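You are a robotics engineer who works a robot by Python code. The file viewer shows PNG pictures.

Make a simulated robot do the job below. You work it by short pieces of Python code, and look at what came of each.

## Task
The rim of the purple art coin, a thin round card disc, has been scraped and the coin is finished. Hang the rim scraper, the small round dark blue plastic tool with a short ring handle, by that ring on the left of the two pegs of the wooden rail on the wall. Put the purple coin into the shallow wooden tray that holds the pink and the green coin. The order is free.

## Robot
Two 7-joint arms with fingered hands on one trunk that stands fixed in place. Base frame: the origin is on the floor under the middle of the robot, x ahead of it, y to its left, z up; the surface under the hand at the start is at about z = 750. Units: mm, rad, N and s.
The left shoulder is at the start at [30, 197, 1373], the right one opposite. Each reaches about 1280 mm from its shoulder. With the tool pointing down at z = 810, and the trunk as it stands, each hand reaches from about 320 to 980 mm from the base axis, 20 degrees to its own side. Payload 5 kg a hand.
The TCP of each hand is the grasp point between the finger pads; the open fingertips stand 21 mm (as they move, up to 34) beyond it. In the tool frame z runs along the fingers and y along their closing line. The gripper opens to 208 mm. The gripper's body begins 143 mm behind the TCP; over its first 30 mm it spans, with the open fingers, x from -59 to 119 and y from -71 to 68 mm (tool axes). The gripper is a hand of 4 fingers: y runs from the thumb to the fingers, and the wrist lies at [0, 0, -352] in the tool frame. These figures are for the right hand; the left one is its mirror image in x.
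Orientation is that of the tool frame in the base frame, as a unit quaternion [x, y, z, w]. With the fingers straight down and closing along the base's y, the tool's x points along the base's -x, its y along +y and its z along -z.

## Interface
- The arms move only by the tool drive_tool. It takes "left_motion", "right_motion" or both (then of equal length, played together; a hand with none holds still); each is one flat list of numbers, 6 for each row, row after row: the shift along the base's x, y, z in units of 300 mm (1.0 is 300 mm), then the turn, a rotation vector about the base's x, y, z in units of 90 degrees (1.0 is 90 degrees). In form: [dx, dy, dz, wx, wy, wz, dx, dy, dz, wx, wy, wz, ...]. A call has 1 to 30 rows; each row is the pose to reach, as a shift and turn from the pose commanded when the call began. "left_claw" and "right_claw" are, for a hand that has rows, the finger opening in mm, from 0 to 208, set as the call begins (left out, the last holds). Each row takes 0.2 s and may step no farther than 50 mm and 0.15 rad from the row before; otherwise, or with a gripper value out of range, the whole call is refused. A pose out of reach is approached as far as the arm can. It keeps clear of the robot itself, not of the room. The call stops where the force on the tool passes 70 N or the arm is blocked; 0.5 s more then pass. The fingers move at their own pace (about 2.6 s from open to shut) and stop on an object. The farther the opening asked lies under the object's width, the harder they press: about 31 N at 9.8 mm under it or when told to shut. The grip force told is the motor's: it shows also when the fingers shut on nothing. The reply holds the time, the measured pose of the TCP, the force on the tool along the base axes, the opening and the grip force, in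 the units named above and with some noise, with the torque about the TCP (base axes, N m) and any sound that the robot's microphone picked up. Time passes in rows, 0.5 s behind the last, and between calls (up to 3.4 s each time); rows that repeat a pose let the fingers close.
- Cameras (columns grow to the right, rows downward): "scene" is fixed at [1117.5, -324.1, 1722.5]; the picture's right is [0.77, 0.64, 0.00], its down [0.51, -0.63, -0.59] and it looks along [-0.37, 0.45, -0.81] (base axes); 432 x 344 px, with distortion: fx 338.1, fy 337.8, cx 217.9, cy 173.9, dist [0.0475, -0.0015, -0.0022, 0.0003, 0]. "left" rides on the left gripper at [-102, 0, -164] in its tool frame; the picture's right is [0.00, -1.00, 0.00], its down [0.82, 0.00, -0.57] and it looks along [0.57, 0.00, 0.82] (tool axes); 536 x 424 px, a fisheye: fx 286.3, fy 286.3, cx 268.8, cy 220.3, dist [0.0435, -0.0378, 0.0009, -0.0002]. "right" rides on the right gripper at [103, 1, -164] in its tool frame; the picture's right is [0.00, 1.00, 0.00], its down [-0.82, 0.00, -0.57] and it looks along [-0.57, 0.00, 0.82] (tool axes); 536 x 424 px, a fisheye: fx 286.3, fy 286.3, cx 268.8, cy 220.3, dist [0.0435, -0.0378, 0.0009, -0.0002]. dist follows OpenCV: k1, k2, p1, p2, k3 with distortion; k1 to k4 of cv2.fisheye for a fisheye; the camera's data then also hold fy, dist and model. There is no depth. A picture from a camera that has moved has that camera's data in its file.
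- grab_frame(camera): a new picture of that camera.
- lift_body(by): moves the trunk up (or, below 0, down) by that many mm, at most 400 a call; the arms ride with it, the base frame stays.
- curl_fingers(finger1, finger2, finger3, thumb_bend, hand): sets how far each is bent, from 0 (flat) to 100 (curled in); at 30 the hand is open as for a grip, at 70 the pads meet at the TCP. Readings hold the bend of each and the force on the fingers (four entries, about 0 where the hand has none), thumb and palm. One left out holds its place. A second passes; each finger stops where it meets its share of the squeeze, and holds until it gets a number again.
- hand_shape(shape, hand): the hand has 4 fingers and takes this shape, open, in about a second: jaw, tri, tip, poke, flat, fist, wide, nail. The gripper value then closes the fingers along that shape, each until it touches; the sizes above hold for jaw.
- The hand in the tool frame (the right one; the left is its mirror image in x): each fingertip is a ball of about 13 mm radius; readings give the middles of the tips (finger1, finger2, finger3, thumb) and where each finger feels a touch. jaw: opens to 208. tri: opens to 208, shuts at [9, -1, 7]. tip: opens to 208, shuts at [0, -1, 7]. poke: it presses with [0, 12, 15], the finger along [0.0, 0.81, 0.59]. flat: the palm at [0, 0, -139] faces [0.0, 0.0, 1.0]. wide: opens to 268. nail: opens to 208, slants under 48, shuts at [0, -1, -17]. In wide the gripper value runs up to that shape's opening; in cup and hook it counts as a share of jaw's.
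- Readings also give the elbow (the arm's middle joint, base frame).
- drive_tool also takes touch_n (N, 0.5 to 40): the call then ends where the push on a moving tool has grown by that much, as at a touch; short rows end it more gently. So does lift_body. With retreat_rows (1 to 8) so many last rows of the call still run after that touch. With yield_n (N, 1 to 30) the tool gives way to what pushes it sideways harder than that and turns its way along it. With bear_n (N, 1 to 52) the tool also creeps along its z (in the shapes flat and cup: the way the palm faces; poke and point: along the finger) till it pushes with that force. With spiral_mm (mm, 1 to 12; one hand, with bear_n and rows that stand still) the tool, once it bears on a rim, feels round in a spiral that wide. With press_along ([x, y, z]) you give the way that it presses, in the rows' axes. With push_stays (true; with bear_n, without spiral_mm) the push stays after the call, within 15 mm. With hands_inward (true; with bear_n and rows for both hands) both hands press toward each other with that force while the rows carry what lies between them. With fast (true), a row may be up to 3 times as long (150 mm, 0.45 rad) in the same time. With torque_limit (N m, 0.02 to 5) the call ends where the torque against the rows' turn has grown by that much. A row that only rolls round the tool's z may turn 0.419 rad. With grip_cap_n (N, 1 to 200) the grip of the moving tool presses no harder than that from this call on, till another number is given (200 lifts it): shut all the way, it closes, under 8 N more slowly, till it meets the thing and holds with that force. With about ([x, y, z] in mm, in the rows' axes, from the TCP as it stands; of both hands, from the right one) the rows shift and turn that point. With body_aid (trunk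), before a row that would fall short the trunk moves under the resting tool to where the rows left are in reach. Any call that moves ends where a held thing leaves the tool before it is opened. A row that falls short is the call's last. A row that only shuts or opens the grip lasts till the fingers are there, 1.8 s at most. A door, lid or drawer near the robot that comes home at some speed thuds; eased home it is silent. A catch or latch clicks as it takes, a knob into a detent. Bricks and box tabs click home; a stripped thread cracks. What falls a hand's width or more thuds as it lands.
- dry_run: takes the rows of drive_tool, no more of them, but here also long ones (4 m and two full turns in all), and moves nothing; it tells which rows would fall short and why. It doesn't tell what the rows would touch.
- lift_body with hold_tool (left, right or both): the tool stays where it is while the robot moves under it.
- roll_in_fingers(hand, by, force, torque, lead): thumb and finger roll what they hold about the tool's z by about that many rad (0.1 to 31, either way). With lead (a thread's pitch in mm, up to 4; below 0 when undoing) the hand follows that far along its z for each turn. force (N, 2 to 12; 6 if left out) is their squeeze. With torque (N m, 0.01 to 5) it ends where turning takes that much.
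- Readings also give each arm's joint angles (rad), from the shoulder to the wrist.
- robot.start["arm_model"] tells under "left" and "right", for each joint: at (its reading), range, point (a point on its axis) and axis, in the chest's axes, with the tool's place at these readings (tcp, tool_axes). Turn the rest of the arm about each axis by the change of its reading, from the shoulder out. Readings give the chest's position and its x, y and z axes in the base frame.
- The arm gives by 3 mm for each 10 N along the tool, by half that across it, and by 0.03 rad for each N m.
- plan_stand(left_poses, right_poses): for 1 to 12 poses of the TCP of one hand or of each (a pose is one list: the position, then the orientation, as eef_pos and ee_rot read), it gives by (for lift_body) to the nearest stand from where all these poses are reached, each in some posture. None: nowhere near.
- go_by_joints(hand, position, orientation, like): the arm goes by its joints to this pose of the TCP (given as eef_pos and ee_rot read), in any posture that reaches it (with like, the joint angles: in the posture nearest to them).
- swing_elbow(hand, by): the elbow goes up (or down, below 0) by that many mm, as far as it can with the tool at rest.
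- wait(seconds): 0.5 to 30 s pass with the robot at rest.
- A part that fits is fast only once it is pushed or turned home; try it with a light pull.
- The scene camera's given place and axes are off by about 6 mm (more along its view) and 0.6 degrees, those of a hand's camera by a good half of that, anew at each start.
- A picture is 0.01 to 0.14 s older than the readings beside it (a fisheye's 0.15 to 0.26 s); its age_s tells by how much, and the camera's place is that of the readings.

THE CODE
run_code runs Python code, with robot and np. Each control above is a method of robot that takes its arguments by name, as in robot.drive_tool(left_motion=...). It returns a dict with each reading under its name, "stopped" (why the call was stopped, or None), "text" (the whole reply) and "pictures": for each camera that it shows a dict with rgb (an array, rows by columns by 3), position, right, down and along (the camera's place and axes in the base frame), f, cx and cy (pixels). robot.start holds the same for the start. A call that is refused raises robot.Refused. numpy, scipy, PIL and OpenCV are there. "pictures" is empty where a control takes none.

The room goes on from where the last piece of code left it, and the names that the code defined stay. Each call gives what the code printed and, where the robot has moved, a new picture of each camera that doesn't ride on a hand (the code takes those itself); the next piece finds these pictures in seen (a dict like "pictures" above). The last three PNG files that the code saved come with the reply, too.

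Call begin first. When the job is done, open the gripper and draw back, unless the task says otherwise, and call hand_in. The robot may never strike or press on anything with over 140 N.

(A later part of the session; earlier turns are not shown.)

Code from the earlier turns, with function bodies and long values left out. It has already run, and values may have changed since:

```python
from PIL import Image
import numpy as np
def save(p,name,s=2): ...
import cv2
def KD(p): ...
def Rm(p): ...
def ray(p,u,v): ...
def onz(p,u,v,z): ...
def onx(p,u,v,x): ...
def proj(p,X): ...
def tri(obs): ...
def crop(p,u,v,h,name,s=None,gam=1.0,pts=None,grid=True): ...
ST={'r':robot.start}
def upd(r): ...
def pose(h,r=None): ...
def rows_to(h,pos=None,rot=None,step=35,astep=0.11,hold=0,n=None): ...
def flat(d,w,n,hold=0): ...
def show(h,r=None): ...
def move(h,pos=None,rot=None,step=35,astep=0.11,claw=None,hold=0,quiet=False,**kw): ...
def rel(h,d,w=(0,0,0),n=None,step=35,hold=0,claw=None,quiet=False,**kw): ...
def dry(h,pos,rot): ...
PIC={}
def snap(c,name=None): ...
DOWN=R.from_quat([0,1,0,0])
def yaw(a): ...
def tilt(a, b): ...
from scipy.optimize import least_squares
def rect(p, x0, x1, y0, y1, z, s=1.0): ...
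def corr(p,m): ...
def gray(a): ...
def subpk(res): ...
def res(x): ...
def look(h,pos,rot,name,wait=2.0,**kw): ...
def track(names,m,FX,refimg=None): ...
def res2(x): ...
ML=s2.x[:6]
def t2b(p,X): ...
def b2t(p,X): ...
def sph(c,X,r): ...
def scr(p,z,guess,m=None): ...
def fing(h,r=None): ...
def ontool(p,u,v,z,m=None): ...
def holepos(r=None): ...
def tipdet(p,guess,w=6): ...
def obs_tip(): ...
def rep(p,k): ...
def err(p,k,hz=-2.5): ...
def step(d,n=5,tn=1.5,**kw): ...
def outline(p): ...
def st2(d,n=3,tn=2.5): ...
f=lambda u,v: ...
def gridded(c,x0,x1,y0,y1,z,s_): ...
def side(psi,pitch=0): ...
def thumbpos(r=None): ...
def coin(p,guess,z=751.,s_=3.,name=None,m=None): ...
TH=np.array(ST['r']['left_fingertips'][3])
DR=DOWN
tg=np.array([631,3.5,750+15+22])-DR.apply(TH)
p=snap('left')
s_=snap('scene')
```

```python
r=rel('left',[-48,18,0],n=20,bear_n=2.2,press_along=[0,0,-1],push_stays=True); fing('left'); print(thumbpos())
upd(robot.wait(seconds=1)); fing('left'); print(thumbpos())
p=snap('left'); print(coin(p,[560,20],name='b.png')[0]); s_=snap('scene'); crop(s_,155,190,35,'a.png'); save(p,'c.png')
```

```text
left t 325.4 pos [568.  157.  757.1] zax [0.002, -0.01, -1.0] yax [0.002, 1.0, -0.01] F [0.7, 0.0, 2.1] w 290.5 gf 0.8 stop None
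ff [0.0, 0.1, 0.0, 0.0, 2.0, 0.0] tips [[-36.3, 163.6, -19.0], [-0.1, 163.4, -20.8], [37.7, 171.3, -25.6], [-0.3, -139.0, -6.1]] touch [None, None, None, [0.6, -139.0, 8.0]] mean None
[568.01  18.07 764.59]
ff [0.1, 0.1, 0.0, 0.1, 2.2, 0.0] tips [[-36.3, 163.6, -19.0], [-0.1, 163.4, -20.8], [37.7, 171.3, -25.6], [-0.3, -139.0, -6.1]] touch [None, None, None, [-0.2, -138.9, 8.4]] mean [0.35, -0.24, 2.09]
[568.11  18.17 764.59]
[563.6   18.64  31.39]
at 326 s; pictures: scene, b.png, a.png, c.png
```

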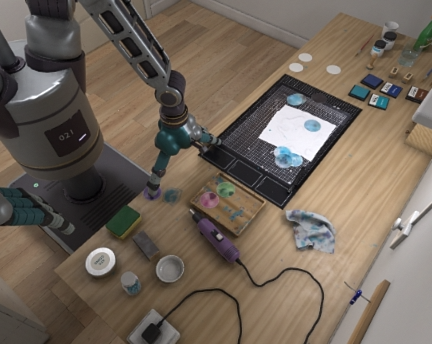

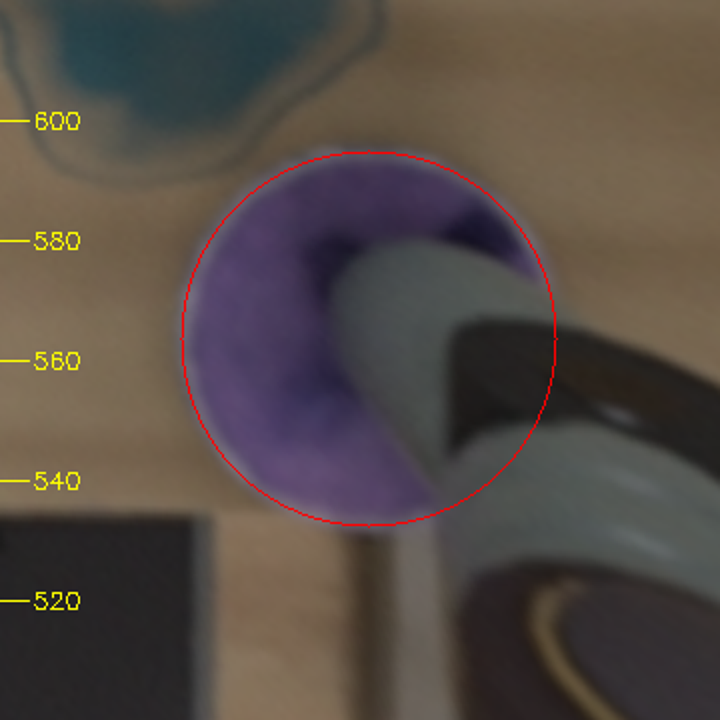

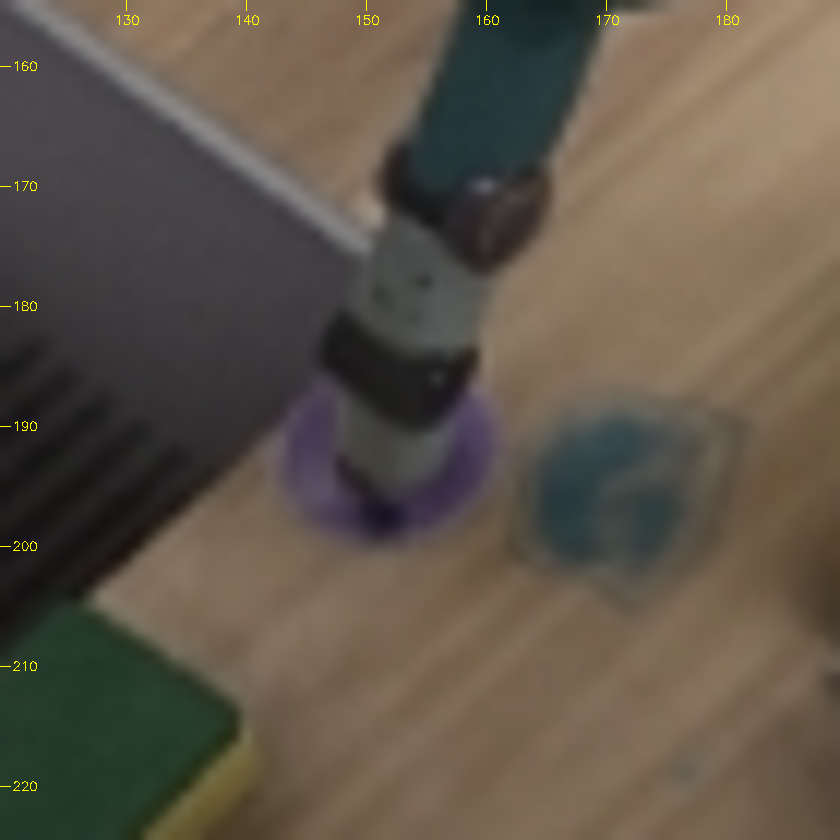

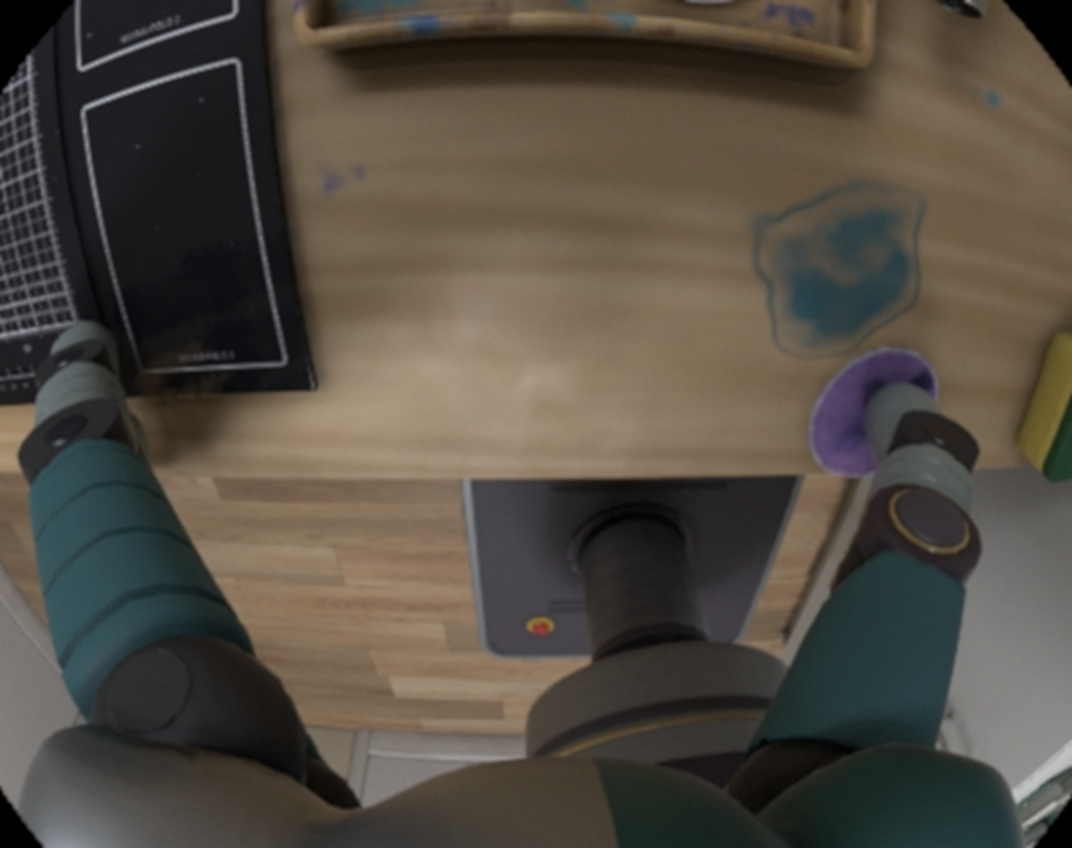

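```python
r=rel('left',[-18,3,0],n=12,bear_n=2.2,press_along=[0,0,-1],push_stays=True); fing('left'); print(thumbpos())
upd(robot.wait(seconds=1)); fing('left'); print(thumbpos())
p=snap('left'); print(coin(p,[545,22],name='b.png')[0]); s_=snap('scene'); crop(s_,150,190,25,'a.png')
def edge(p,ys,z=751.):
    c=corr(p,ML); out=[]
    for y in ys:
        a,_=rect(c,515,550,y-4,y+4,z,4.); g=a.astype(float).mean((1,2)); d=np.abs(np.gradient(cv2.GaussianBlur(g[:,None],(0,0),2)[:,0]))
        out.append(550-np.argmax(d[4:-4])/4.-1)
    return out
print(edge(p,[70,100,130,160]), edge(PIC['T1'],[-40,0,40,80]), edge(PIC['D1'],[20,60,100]), edge(PIC['D0'],[20,60,100]), edge(PIC['T0'],[-40,0,40,80]))
for n in ['T1','D1','D0','T0']: print(n,corr(PIC[n],ML)['position'])
```

```text
left t 329.3 pos [550.7 161.5 757.8] zax [0.002, -0.01, -1.0] yax [0.002, 1.0, -0.01] F [1.2, 1.0, 1.9] w 290.3 gf 1.1 stop None
ff [0.0, 0.1, 0.0, 0.0, 2.3, 0.0] tips [[-36.3, 163.6, -19.0], [-0.1, 163.4, -20.8], [37.7, 171.3, -25.6], [-0.3, -139.0, -6.1]] touch [None, None, None, [-0.1, -138.4, 7.9]] mean None
[550.71  22.57 765.29]
ff [0.1, 0.0, 0.1, 0.0, 2.3, 0.0] tips [[-36.3, 163.6, -19.0], [-0.1, 163.4, -20.8], [37.7, 171.3, -25.6], [-0.3, -139.0, -6.1]] touch [None, None, None, [0.1, -138.9, 8.2]] mean [0.52, 0.04, 2.14]
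[550.81  22.57 765.29]
[544.99  22.4   31.43]
[np.float64(533.25), np.float64(533.75), np.float64(534.0), np.float64(534.5)] [np.float64(530.25), np.float64(530.5), np.float64(530.75), np.float64(531.25)] [np.float64(532.75), np.float64(533.25), np.float64(534.25)] [np.float64(532.25), np.float64(532.25), np.float64(533.0)] [np.float64(530.75), np.float64(531.0), np.float64(530.75), np.float64(531.5)]
T1 [ 614.64   11.56 1096.73]
D1 [737.87 136.33 952.01]
D0 [ 709.2    95.31 1011.67]
T0 [ 762.69   89.31 1149.75]
at 330 s; pictures: scene, b.png, a.png
```

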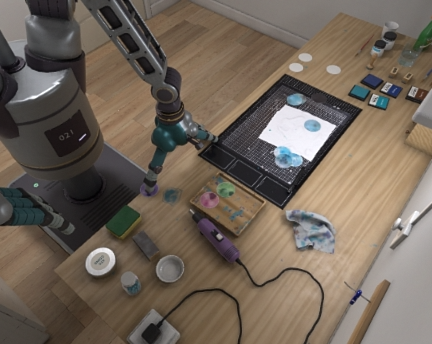

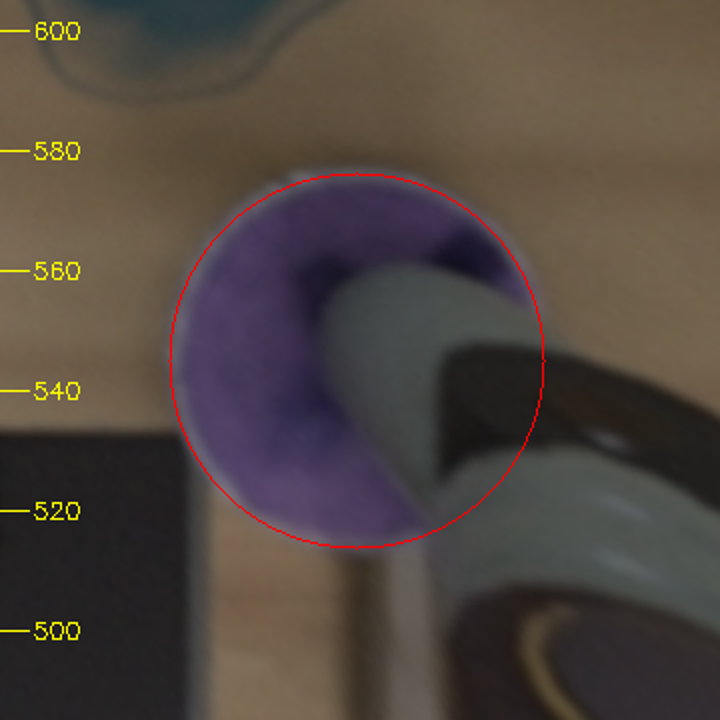

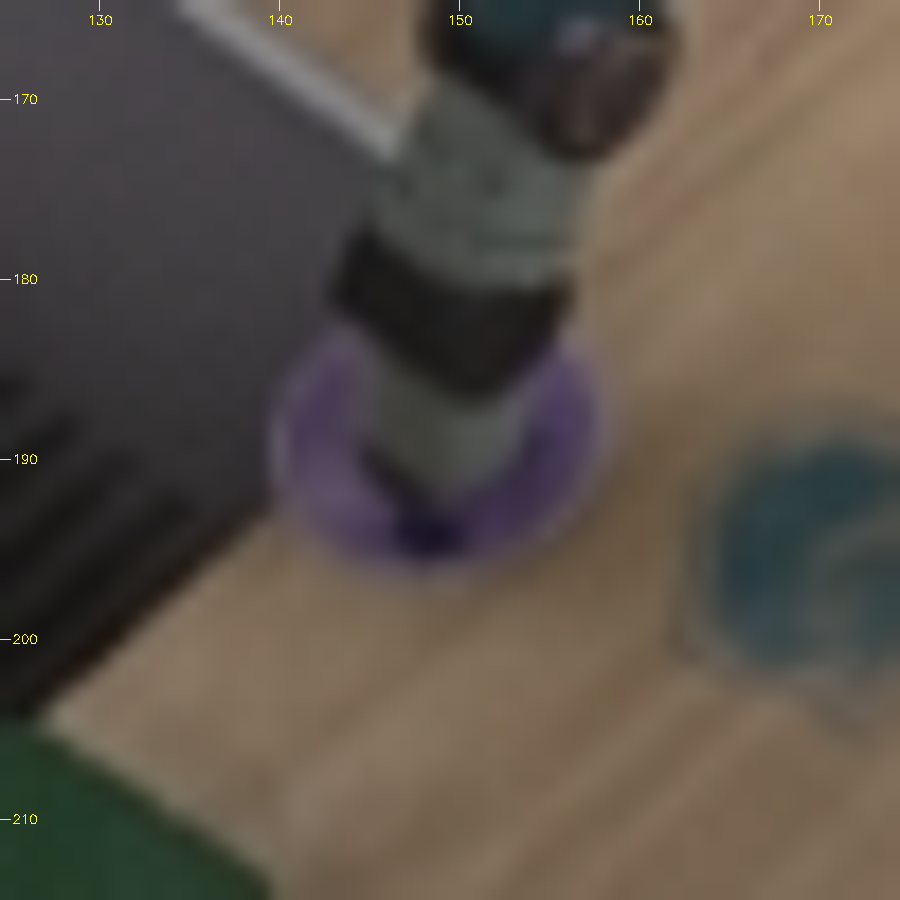

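```python
r=rel('left',[-4.5,0,0],n=6,bear_n=2.2,press_along=[0,0,-1],push_stays=True); fing('left'); print(thumbpos())
upd(robot.wait(seconds=1))
p=snap('left'); cc=coin(p,[541,22],name='b.png')[0]; ee=edge(p,[70,100]); print(cc,ee)
if cc[0]-(ee[0]-.5)>6:
    rel('left',[0.5,-3,12],n=10); fing('left'); rel('left',[0,0,30],n=5)
    upd(robot.wait(seconds=1)); p=snap('left'); cc=coin(p,[541,22],name='a.png')[0]; ee=edge(p,[70,100]); print(cc,ee)
```

```text
left t 331.9 pos [546.  160.3 758.6] zax [0.002, -0.01, -1.0] yax [0.002, 1.0, -0.01] F [1.0, -0.2, 2.6] w 290.3 gf 0.7 stop None
ff [0.0, 0.0, 0.0, 0.1, 1.9, 0.1] tips [[-36.3, 163.6, -19.0], [-0.1, 163.4, -20.8], [37.7, 171.3, -25.6], [-0.3, -139.0, -6.1]] touch [None, None, None, [-0.5, -139.5, 7.5]] mean None
[546.01  21.37 766.09]
[538.42  23.16  31.47] [np.float64(531.0), np.float64(531.25)]
left t 335.3 pos [546.8 159.3 768.4] zax [-0.0, -0.002, -1.0] yax [0.006, 1.0, -0.002] F [-0.6, 0.6, -0.2] w 289.8 gf 0.0 stop None
ff [0.0, 0.0, 0.0, 0.1, 0.0, 0.0] tips [[-36.3, 163.6, -19.0], [-0.1, 163.4, -20.8], [37.7, 171.3, -25.6], [-0.3, -139.0, -6.1]] touch None mean None
left t 336.7 pos [545.7 158.6 798.5] zax [0.002, -0.002, -1.0] yax [0.006, 1.0, -0.002] F [0.5, -0.3, -0.6] w 289.8 gf 0.1 stop None
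[538.4   22.23  31.77] [np.float64(531.0), np.float64(531.0)]
at 338 s; pictures: scene, b.png, a.png
```

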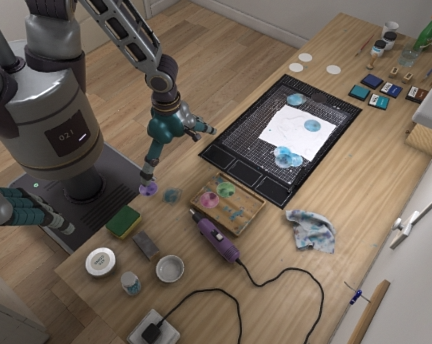

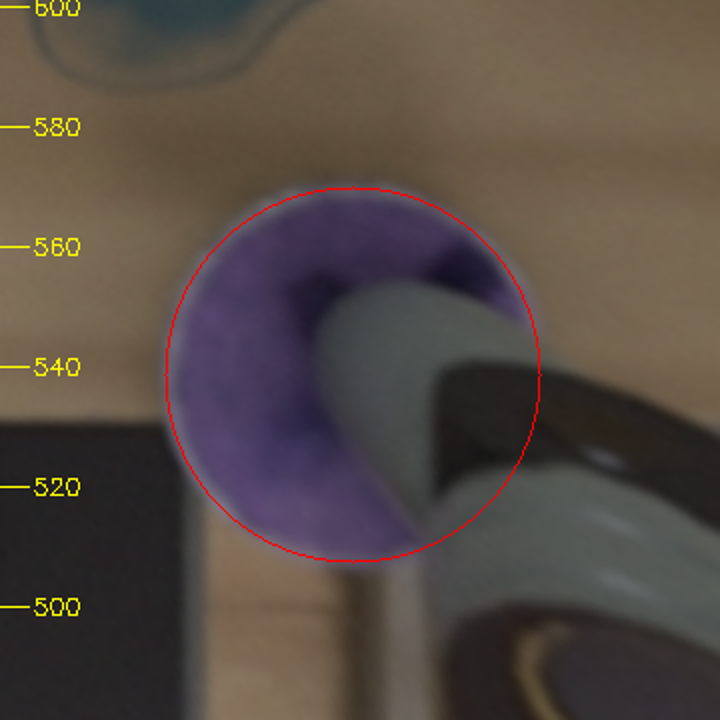

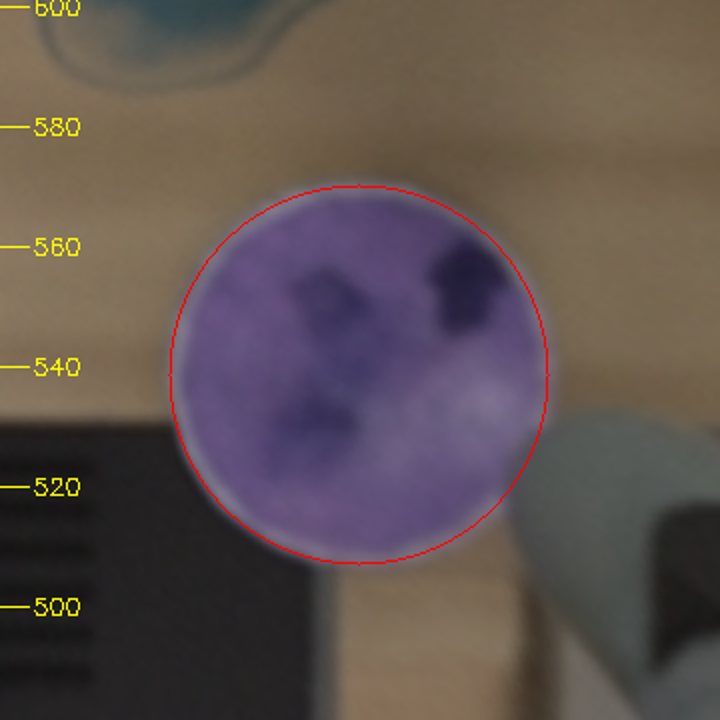

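```python
CC=np.array([538.4,22.3]); EX=530.5
rel('left',[40,40,130],step=25)
upd(robot.hand_shape(shape='tip',hand='left'))
for w in (50,30,20,12,4):
    rel('left',[0,0,0],n=10,claw=w,quiet=True); print(w,ST['r']['left_width'],ST['r']['left_fingertips'])
rel('left',[0,0,0],n=6,claw=40,quiet=True); print(40,ST['r']['left_width'],ST['r']['left_fingertips'])
print(ST['r']['left_elbow'],ST['r']['left_joint angles'])
for psi in (-25,-40,-55):
    print(psi); dry('left',[520,120,900],side(psi,30)); 
```

```text
left t 339.3 pos [587.4 199.9 927.6] zax [-0.0, -0.004, -1.0] yax [0.006, 1.0, -0.004] F [0.1, -0.3, -0.2] w 289.8 gf 0.2 stop None
50 50.9 [[-37.2, 160.7, -17.5], [-0.3, 37.8, 8.2], [36.9, 164.1, -19.6], [0.2, -40.2, 5.0]]
30 30.2 [[-37.0, 160.5, -15.0], [0.5, 28.0, 8.2], [36.9, 164.1, -19.6], [0.2, -29.4, 4.9]]
20 19.0 [[-37.2, 161.1, -16.8], [0.6, 23.5, 8.7], [37.4, 164.6, -19.1], [0.2, -26.0, 5.7]]
12 11.7 [[-36.7, 163.8, -19.4], [0.5, 18.6, 7.5], [37.2, 161.0, -17.4], [0.1, -20.5, 5.6]]
4 0.0 [[-37.7, 125.6, 6.0], [-0.2, 9.5, 8.8], [37.1, 138.3, 0.7], [0.5, -12.3, 5.8]]
40 39.2 [[-37.1, 163.3, -19.8], [0.2, 32.0, 7.3], [37.0, 159.6, -14.8], [-0.2, -34.9, 6.6]]
[270.2, 63.2, 1566.0] [-0.941, 0.792, -1.187, 2.018, 0.541, 0.792, 1.084]
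-25
left hand would fall short: row 6, 7, 8, 9, 10, 11 (row 6: joint 4 at its end (1 is at the shoulder); short by 9.0 mm and 0.157 rad; the last pose is in reach with the trunk moved by 200.0 mm; with body_aid the robot looks for a place from which the rows are in reach)
left fingertips at the last pose, as now bent (base frame): [[562.0, 58.0, 1053.0], [540.0, 109.0, 925.0], [595.0, 125.0, 1046.0], [508.0, 124.0, 868.0]]
-40
left hand would fall short: row 6, 7, 8, 9, 10, 11, 12 (row 6: joint 4 at its end (1 is at the shoulder); short by 7.0 mm and 0.14 rad; the last pose is in reach with the trunk moved by 150.0 mm; with body_aid the robot looks for a place from which the rows are in reach)
left fingertips at the last pose, as now bent (base frame): [[545.0, 49.0, 1053.0], [536.0, 104.0, 925.0], [594.0, 105.0, 1046.0], [509.0, 127.0, 868.0]]
-55
left hand would fall short: row 7, 8, 9, 10, 11, 12, 13, 14 (row 7: joint 4 at its end (1 is at the shoulder); short by 8.0 mm and 0.175 rad; another posture of the arm reaches the last pose; with body_aid the robot looks for a place from which the rows are in reach)
left fingertips at the last pose, as now bent (base frame): [[526.0, 45.0, 1053.0], [532.0, 100.0, 925.0], [588.0, 86.0, 1046.0], [512.0, 129.0, 868.0]]
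at 358 s; pictures: scene
```

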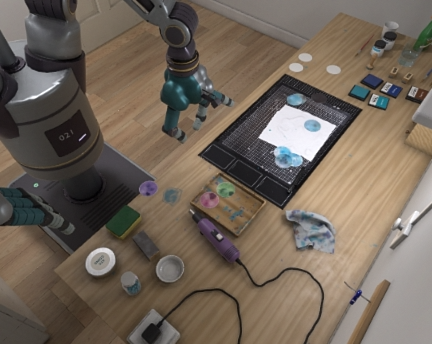

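```python
r=upd(robot.lift_body(by=280)); show('left'); show('right'); print(r['chest position'])
move('left',[600,200,1020],None)
for psi in (-25,-40):
    print(psi); dry('left',[560,120,930],side(psi,30)); 
    print(robot.plan_stand(left_poses=[[512,22,750]+side(psi,30).as_quat().tolist(),[460,70,750]+side(psi,30).as_quat().tolist(),[560,22,830]+side(psi,30).as_quat().tolist(),[790,160,800]+side(psi,45).as_quat().tolist()])['text'])
```

```text
left t 362.0 pos [ 588.2  198.8 1206.7] zax [-0.0, -0.002, -1.0] yax [0.006, 1.0, -0.002] F [-0.1, -0.2, -1.2] w 39.2 gf 0.1 stop None
right t 362.0 pos [ 616.8 -382.8 1330.1] zax [-0.002, 0.0, -1.0] yax [0.0, 1.0, 0.0] F [0.0, -0.1, 0.6] w 207.9 gf 0.1 stop None
[4.7, -1.7, 1451.2]
left t 363.7 pos [ 600.3  200.4 1022.4] zax [-0.004, 0.002, -1.0] yax [0.006, 1.0, 0.002] F [0.0, -0.1, -0.1] w 39.3 gf 0.1 stop None
-25
every row is in reach
left fingertips at the last pose, as now bent (base frame): [[603.0, 59.0, 1081.0], [580.0, 110.0, 952.0], [635.0, 126.0, 1080.0], [548.0, 125.0, 896.0]]
by: 0.0
-40
every row is in reach
left fingertips at the last pose, as now bent (base frame): [[586.0, 50.0, 1081.0], [577.0, 105.0, 952.0], [634.0, 107.0, 1080.0], [550.0, 128.0, 896.0]]
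by: 0.0
at 364 s; pictures: scene
```

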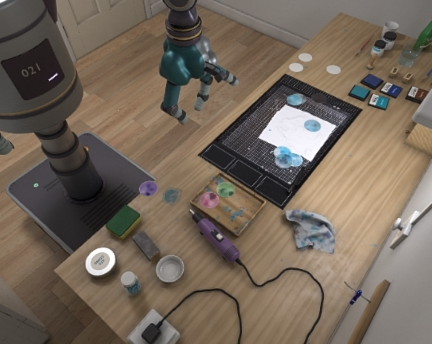

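```python
PSI=-25; GR=side(PSI,30)
move('left',[540,100,930],GR,step=25,astep=.09); print(ST['r']['left_elbow'],ST['r']['left_joint angles'])
dry('left',[455,45,755],GR)
dry('left',[455,45,755],side(-35,30))
s_=snap('scene'); save(s_,'a.png',2)
```

```text
left t 369.1 pos [539.3 100.8 927.2] zax [0.779, -0.374, -0.503] yax [0.456, -0.211, 0.864] F [-1.1, 0.6, -0.7] w 39.4 gf 0.1 stop None
[488.5, 56.0, 1446.0] [-0.325, 1.611, -0.621, 2.396, -0.281, -1.834, 0.115]
every row is in reach
left fingertips at the last pose, as now bent (base frame): [[499.0, -17.0, 909.0], [477.0, 34.0, 780.0], [530.0, 51.0, 909.0], [444.0, 49.0, 723.0]]
every row is in reach
left fingertips at the last pose, as now bent (base frame): [[488.0, -23.0, 909.0], [475.0, 31.0, 780.0], [530.0, 38.0, 909.0], [445.0, 51.0, 723.0]]
at 369 s; pictures: scene, a.png
```

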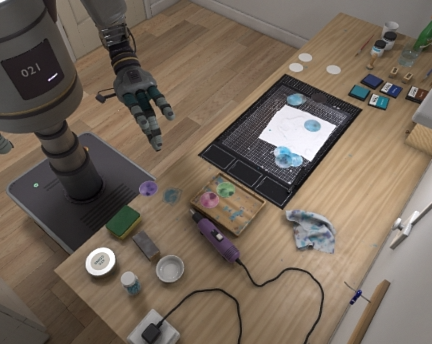

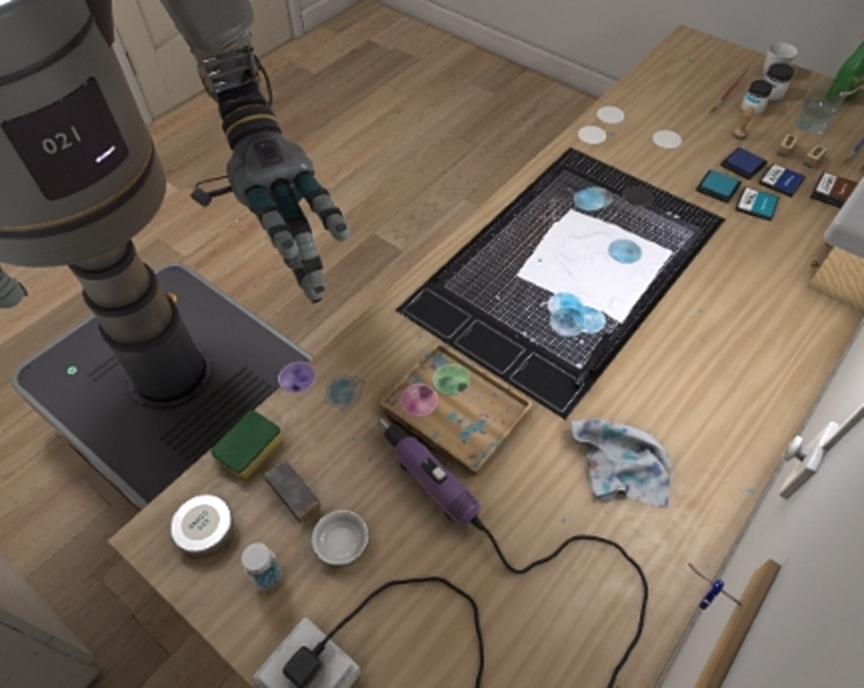

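```python
move('left',[468,50,860],GR,step=20)
p=look('left',[468,48,752],GR,'K0',step=15); fing('left'); print(ST['r']['left_elbow'],ST['r']['left_joint angles'])
save(p,'a.png'); c=corr(p,ML)
t_=np.linspace(0,2*np.pi,24); ring=np.c_[CC[0]+31.7*np.cos(t_),CC[1]+31.7*np.sin(t_),np.full(24,751)]
eg=np.c_[np.full(9,EX),np.linspace(-40,120,9),np.full(9,750)]
q=proj(c,np.r_[CC,751])[0]; crop(p,*q,70,'b.png',pts=proj(c,np.vstack([ring,eg])),gam=.8)
```

```text
left t 370.6 pos [465.4  48.6 861.2] zax [0.788, -0.362, -0.498] yax [0.452, -0.211, 0.867] F [0.3, -1.4, 0.6] w 39.4 gf 0.1 stop None
left t 374.8 pos [469.8  49.4 752.9] zax [0.784, -0.364, -0.502] yax [0.456, -0.209, 0.865] F [-0.2, 0.4, -0.3] w 39.4 gf 0.0 stop None
ff [0.0, 0.0, 0.0, 0.0, 0.0, 0.2] tips [[-37.1, 163.3, -19.8], [-0.6, 31.3, 9.2], [36.6, 163.1, -19.7], [-0.2, -34.9, 6.6]] touch None mean [0.1, 0.04, -0.38]
[471.6, 156.7, 1275.5] [0.021, 1.876, -0.358, 2.065, -0.305, -1.796, -0.257]
at 375 s; pictures: scene, a.png, b.png
```

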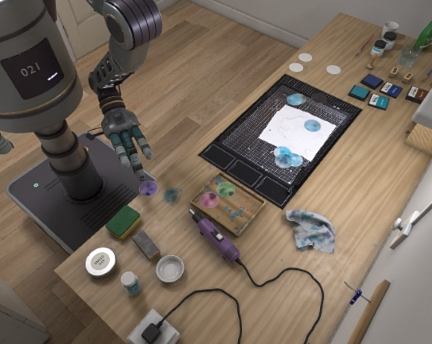

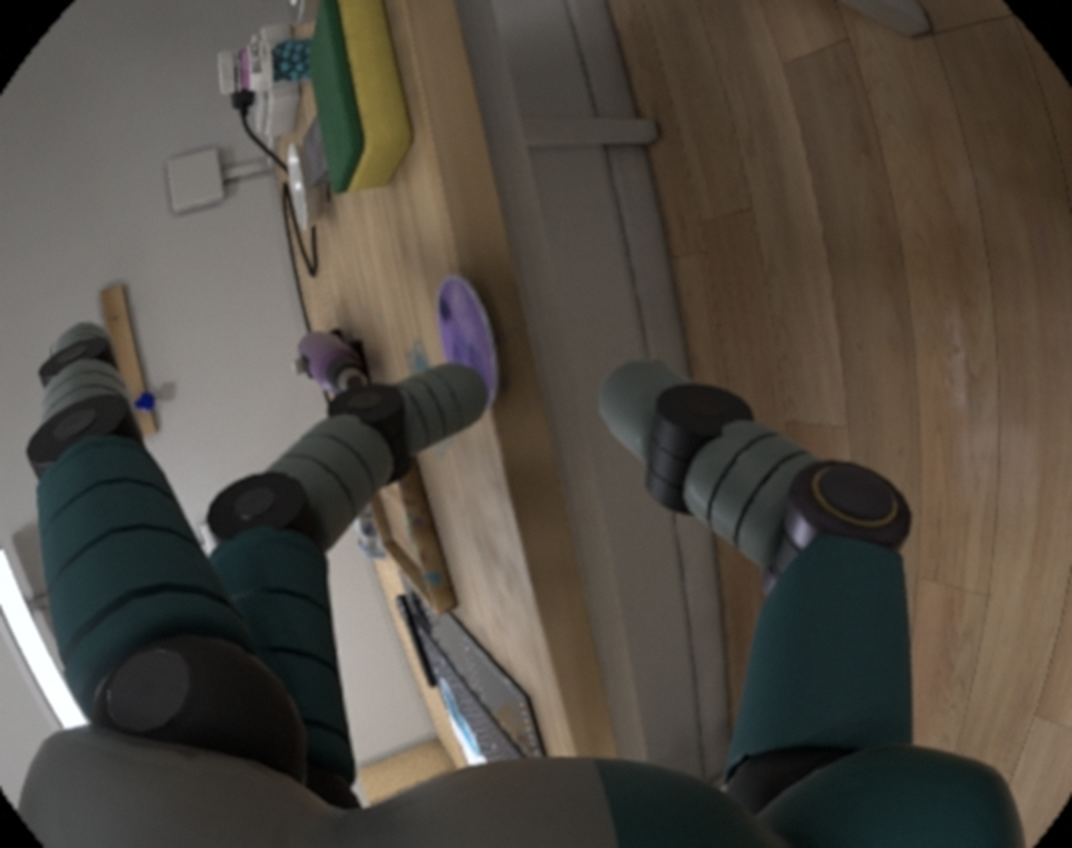

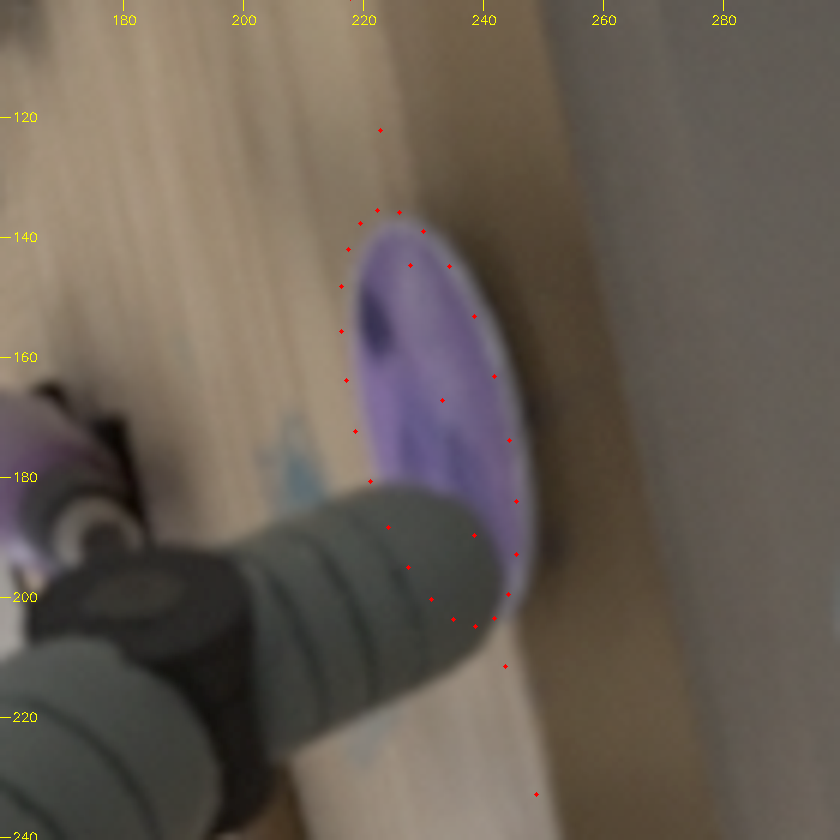

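```python
def tips():
    r=ST['r']; p_,Q=pose('left'); T=r['left_fingertips']; return p_+Q.apply(T[1]),p_+Q.apply(T[3])
def kview(name='a.png'):
    upd(robot.wait(seconds=1.2)); p=snap('left'); show('left'); fing('left'); print('finger/thumb',*tips())
    c=corr(p,ML); s_=snap('scene')
    a=crop(p,268,195,60,None,s=7,gam=.8); b=crop(s_,148,185,30,None,s=14,gam=.8)
    Image.fromarray(np.hstack([a,b])).save(name); return p
rel('left',[0,0,0],n=5,claw=28,quiet=True)
move('left',[488,35,754.5],GR,step=6); p=kview('a.png')
move('left',[506,27,754.5],GR,step=3,touch_n=3); p=kview('b.png')
```

```text
left t 377.5 pos [488.7  34.5 754.6] zax [0.785, -0.363, -0.501] yax [0.455, -0.21, 0.865] F [-0.4, -0.2, -0.5] w 27.8 gf 0.1 stop None
left t 378.7 pos [488.6  34.7 754.3] zax [0.784, -0.364, -0.502] yax [0.456, -0.209, 0.865] F [0.1, 0.3, -0.1] w 27.8 gf 0.0 stop None
ff [0.0, 0.0, 0.0, 0.0, 0.0, 0.0] tips [[-37.1, 163.2, -19.1], [0.4, 26.2, 7.8], [36.6, 163.1, -19.7], [0.7, -29.5, 5.1]] touch None mean [0.08, 0.06, -0.42]
finger/thumb [506.84  26.74 773.05] [479.44  39.65 726.22]
left t 380.6 pos [506.1  27.4 753.8] zax [0.78, -0.37, -0.504] yax [0.456, -0.215, 0.864] F [0.5, 0.0, 0.8] w 27.8 gf 0.1 stop None
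left t 381.8 pos [505.8  27.3 753.8] zax [0.78, -0.37, -0.504] yax [0.456, -0.215, 0.864] F [-0.2, -0.4, -0.1] w 27.8 gf 0.1 stop None
ff [0.0, 0.0, 0.1, 0.0, 0.1, 0.0] tips [[-37.1, 163.2, -19.1], [0.4, 26.2, 7.8], [36.6, 163.1, -19.7], [0.7, -29.5, 5.1]] touch None mean [-0.2, -0.1, 0.03]
finger/thumb [524.    19.13 772.49] [496.63  32.4  725.75]
at 382 s; pictures: scene, a.png, b.png
```

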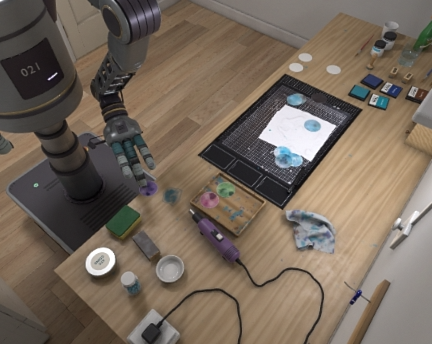

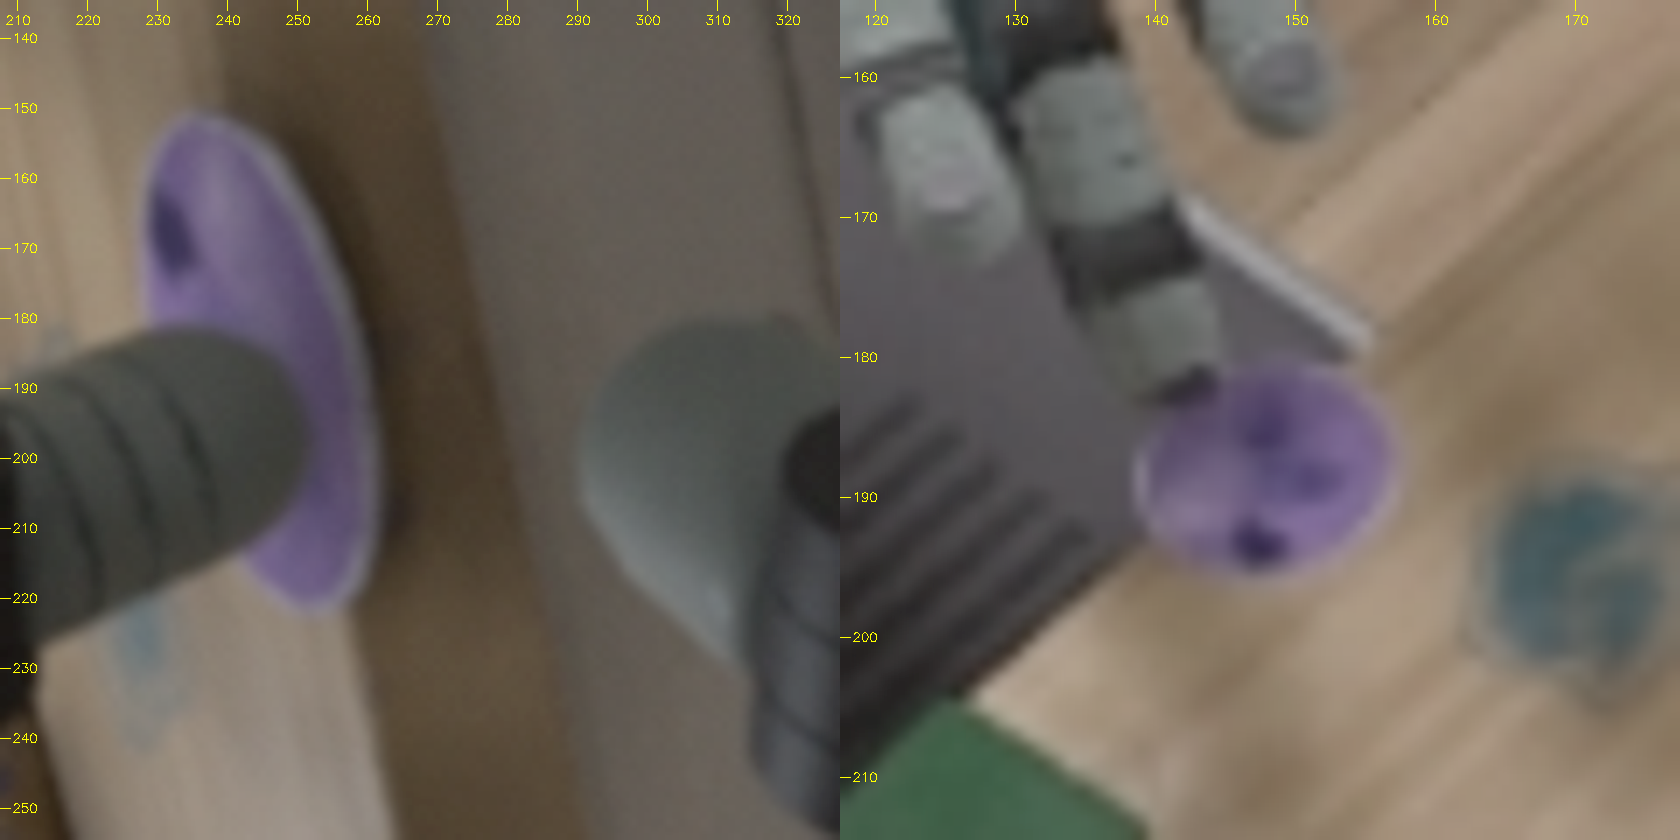

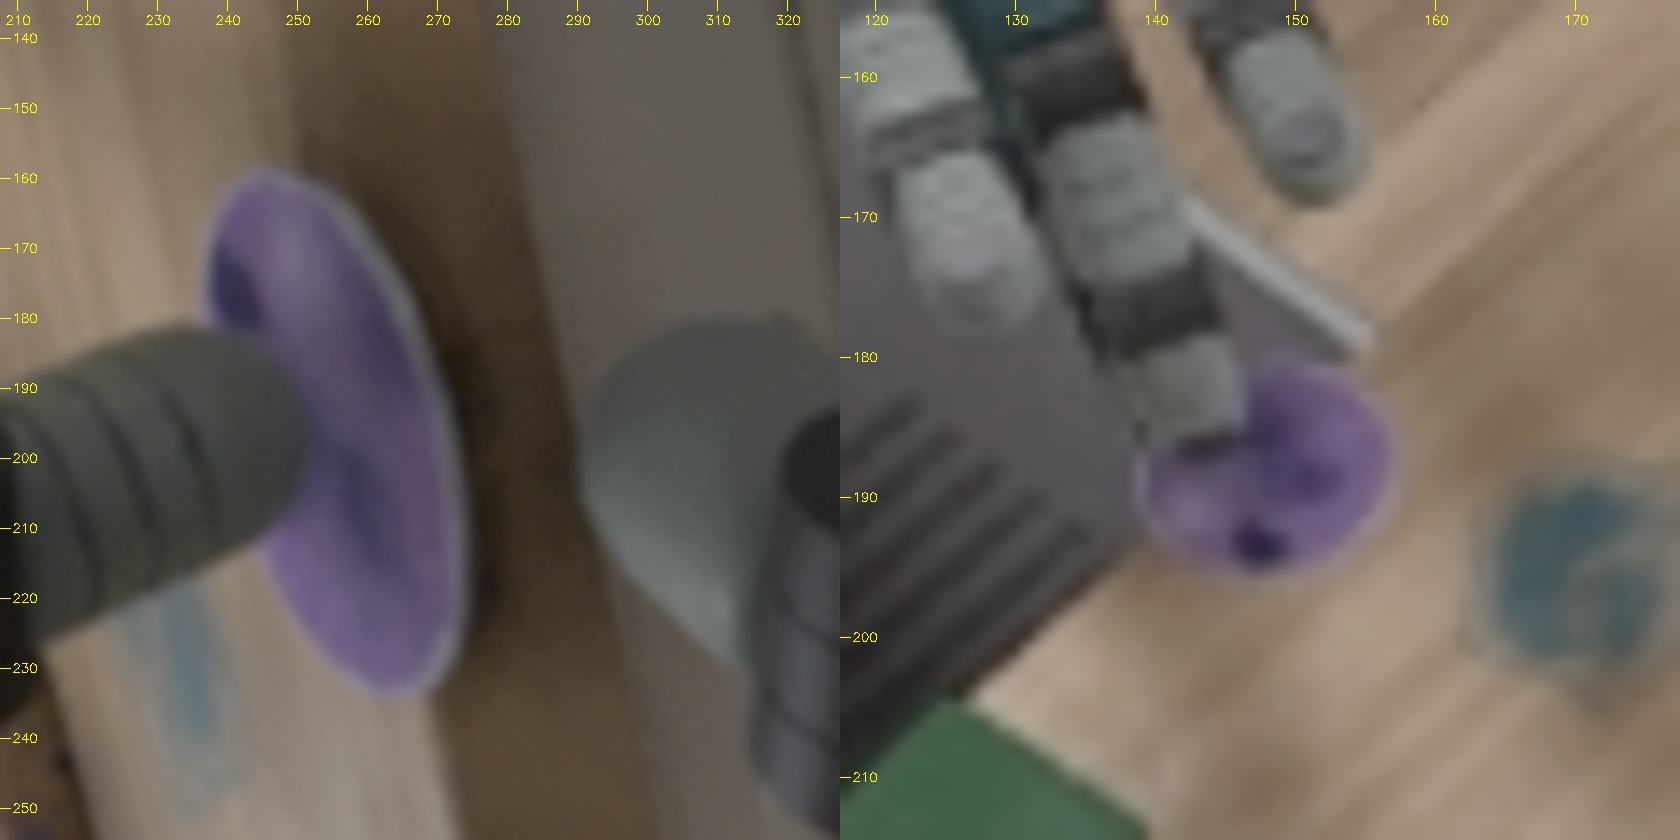

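```python
c=corr(p,ML)
pts=[(245.5,158.5),(236.2,175),(274.3,203),(264,233.7),(268,175),(248,221),(258,163)]
X=np.array([onz(c,u-2.7,v+.7,751.3) for u,v in pts]); f=least_squares(lambda x:np.hypot(*(X[:,:2]-x[:2]).T)-x[2],[538,22,31.7]); print(f.x,f.fun)
rel('left',[0,0,0],n=5,claw=17,quiet=True)
move('left',[516.5,23,755.5],None,step=1.2,touch_n=2); p=kview('a.png')
```

```text
[540.53  22.48  33.5 ] [-2.46  0.39 -0.61 -2.23  3.04  1.99 -0.12]
left t 385.9 pos [516.8  22.7 756.3] zax [0.78, -0.37, -0.504] yax [0.456, -0.215, 0.864] F [0.8, -0.2, -0.4] w 16.8 gf 0.0 stop None
left t 387.1 pos [517.   22.6 756.7] zax [0.78, -0.37, -0.504] yax [0.456, -0.215, 0.864] F [-0.4, 0.0, 0.3] w 16.8 gf 0.0 stop None
ff [0.1, 0.0, 0.0, 0.0, 0.0, 0.0] tips [[-37.1, 163.2, -19.1], [-0.9, 20.5, 7.6], [36.6, 163.1, -19.7], [-0.1, -24.3, 6.2]] touch None mean [0.23, -0.12, -0.13]
finger/thumb [531.89  14.56 770.57] [510.71  25.45 732.59]
at 387 s; pictures: scene, a.png
```

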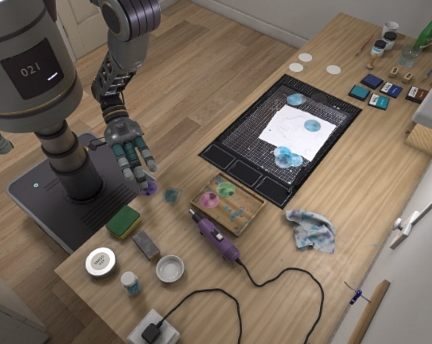

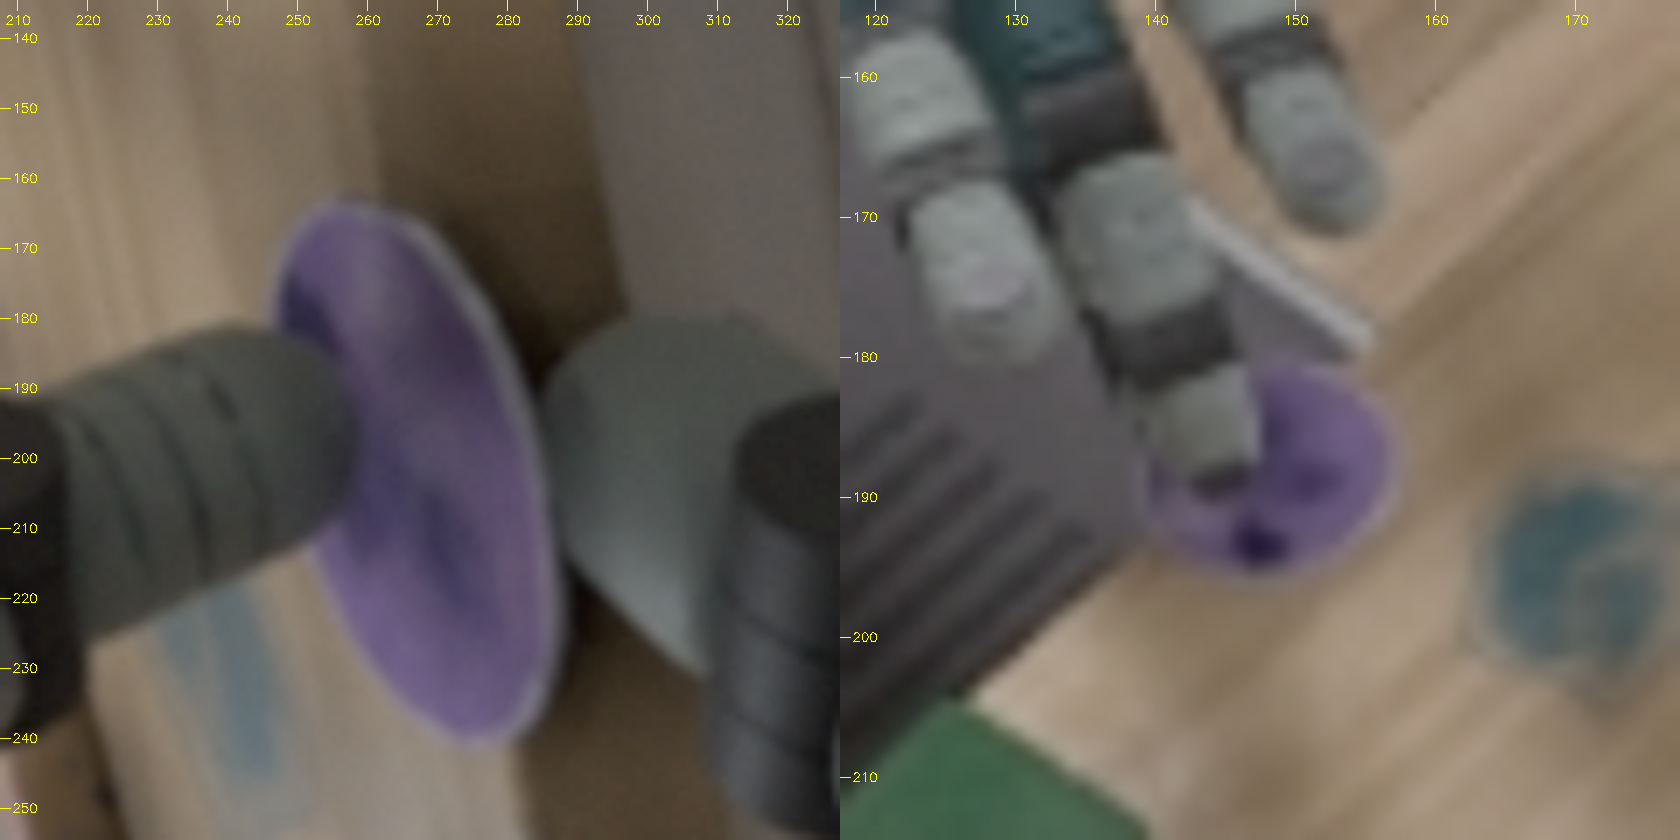

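```python
r=rel('left',[8,0,0],n=16,touch_n=1.8); fing('left'); print(*tips()); p=kview('a.png')
```

```text
left t 390.5 pos [523.2  22.9 756.2] zax [0.779, -0.371, -0.505] yax [0.457, -0.215, 0.863] F [-1.2, 0.2, -0.6] w 18.3 gf 0.0 stop stopped in row 14 (left hand): the force on the tool changed by as much as was asked; the commanded pose now lies on the row's line, as far along as the tool got
ff [0.1, 0.0, 0.0, 0.1, 1.4, 0.0] tips [[-37.1, 163.2, -19.1], [-0.9, 20.5, 7.6], [36.6, 163.1, -19.7], [0.1, -24.1, 4.8]] touch [None, None, None, [5.7, -18.2, 16.9]] mean None
[538.11  14.86 770.06] [515.97  26.39 732.98]
left t 391.7 pos [523.1  22.9 756.3] zax [0.78, -0.37, -0.504] yax [0.456, -0.215, 0.864] F [-0.9, 0.0, -0.3] w 17.6 gf 0.1 stop None
ff [0.0, 0.1, 0.0, 0.0, 1.4, 0.0] tips [[-37.1, 163.2, -19.1], [-0.9, 20.5, 7.6], [36.6, 163.1, -19.7], [-0.2, -23.7, 5.7]] touch [None, None, None, [5.6, -18.8, 16.7]] mean [-1.34, -0.09, -0.48]
finger/thumb [537.99  14.86 770.17] [516.65  25.71 732.96]
at 392 s; pictures: scene, a.png
```

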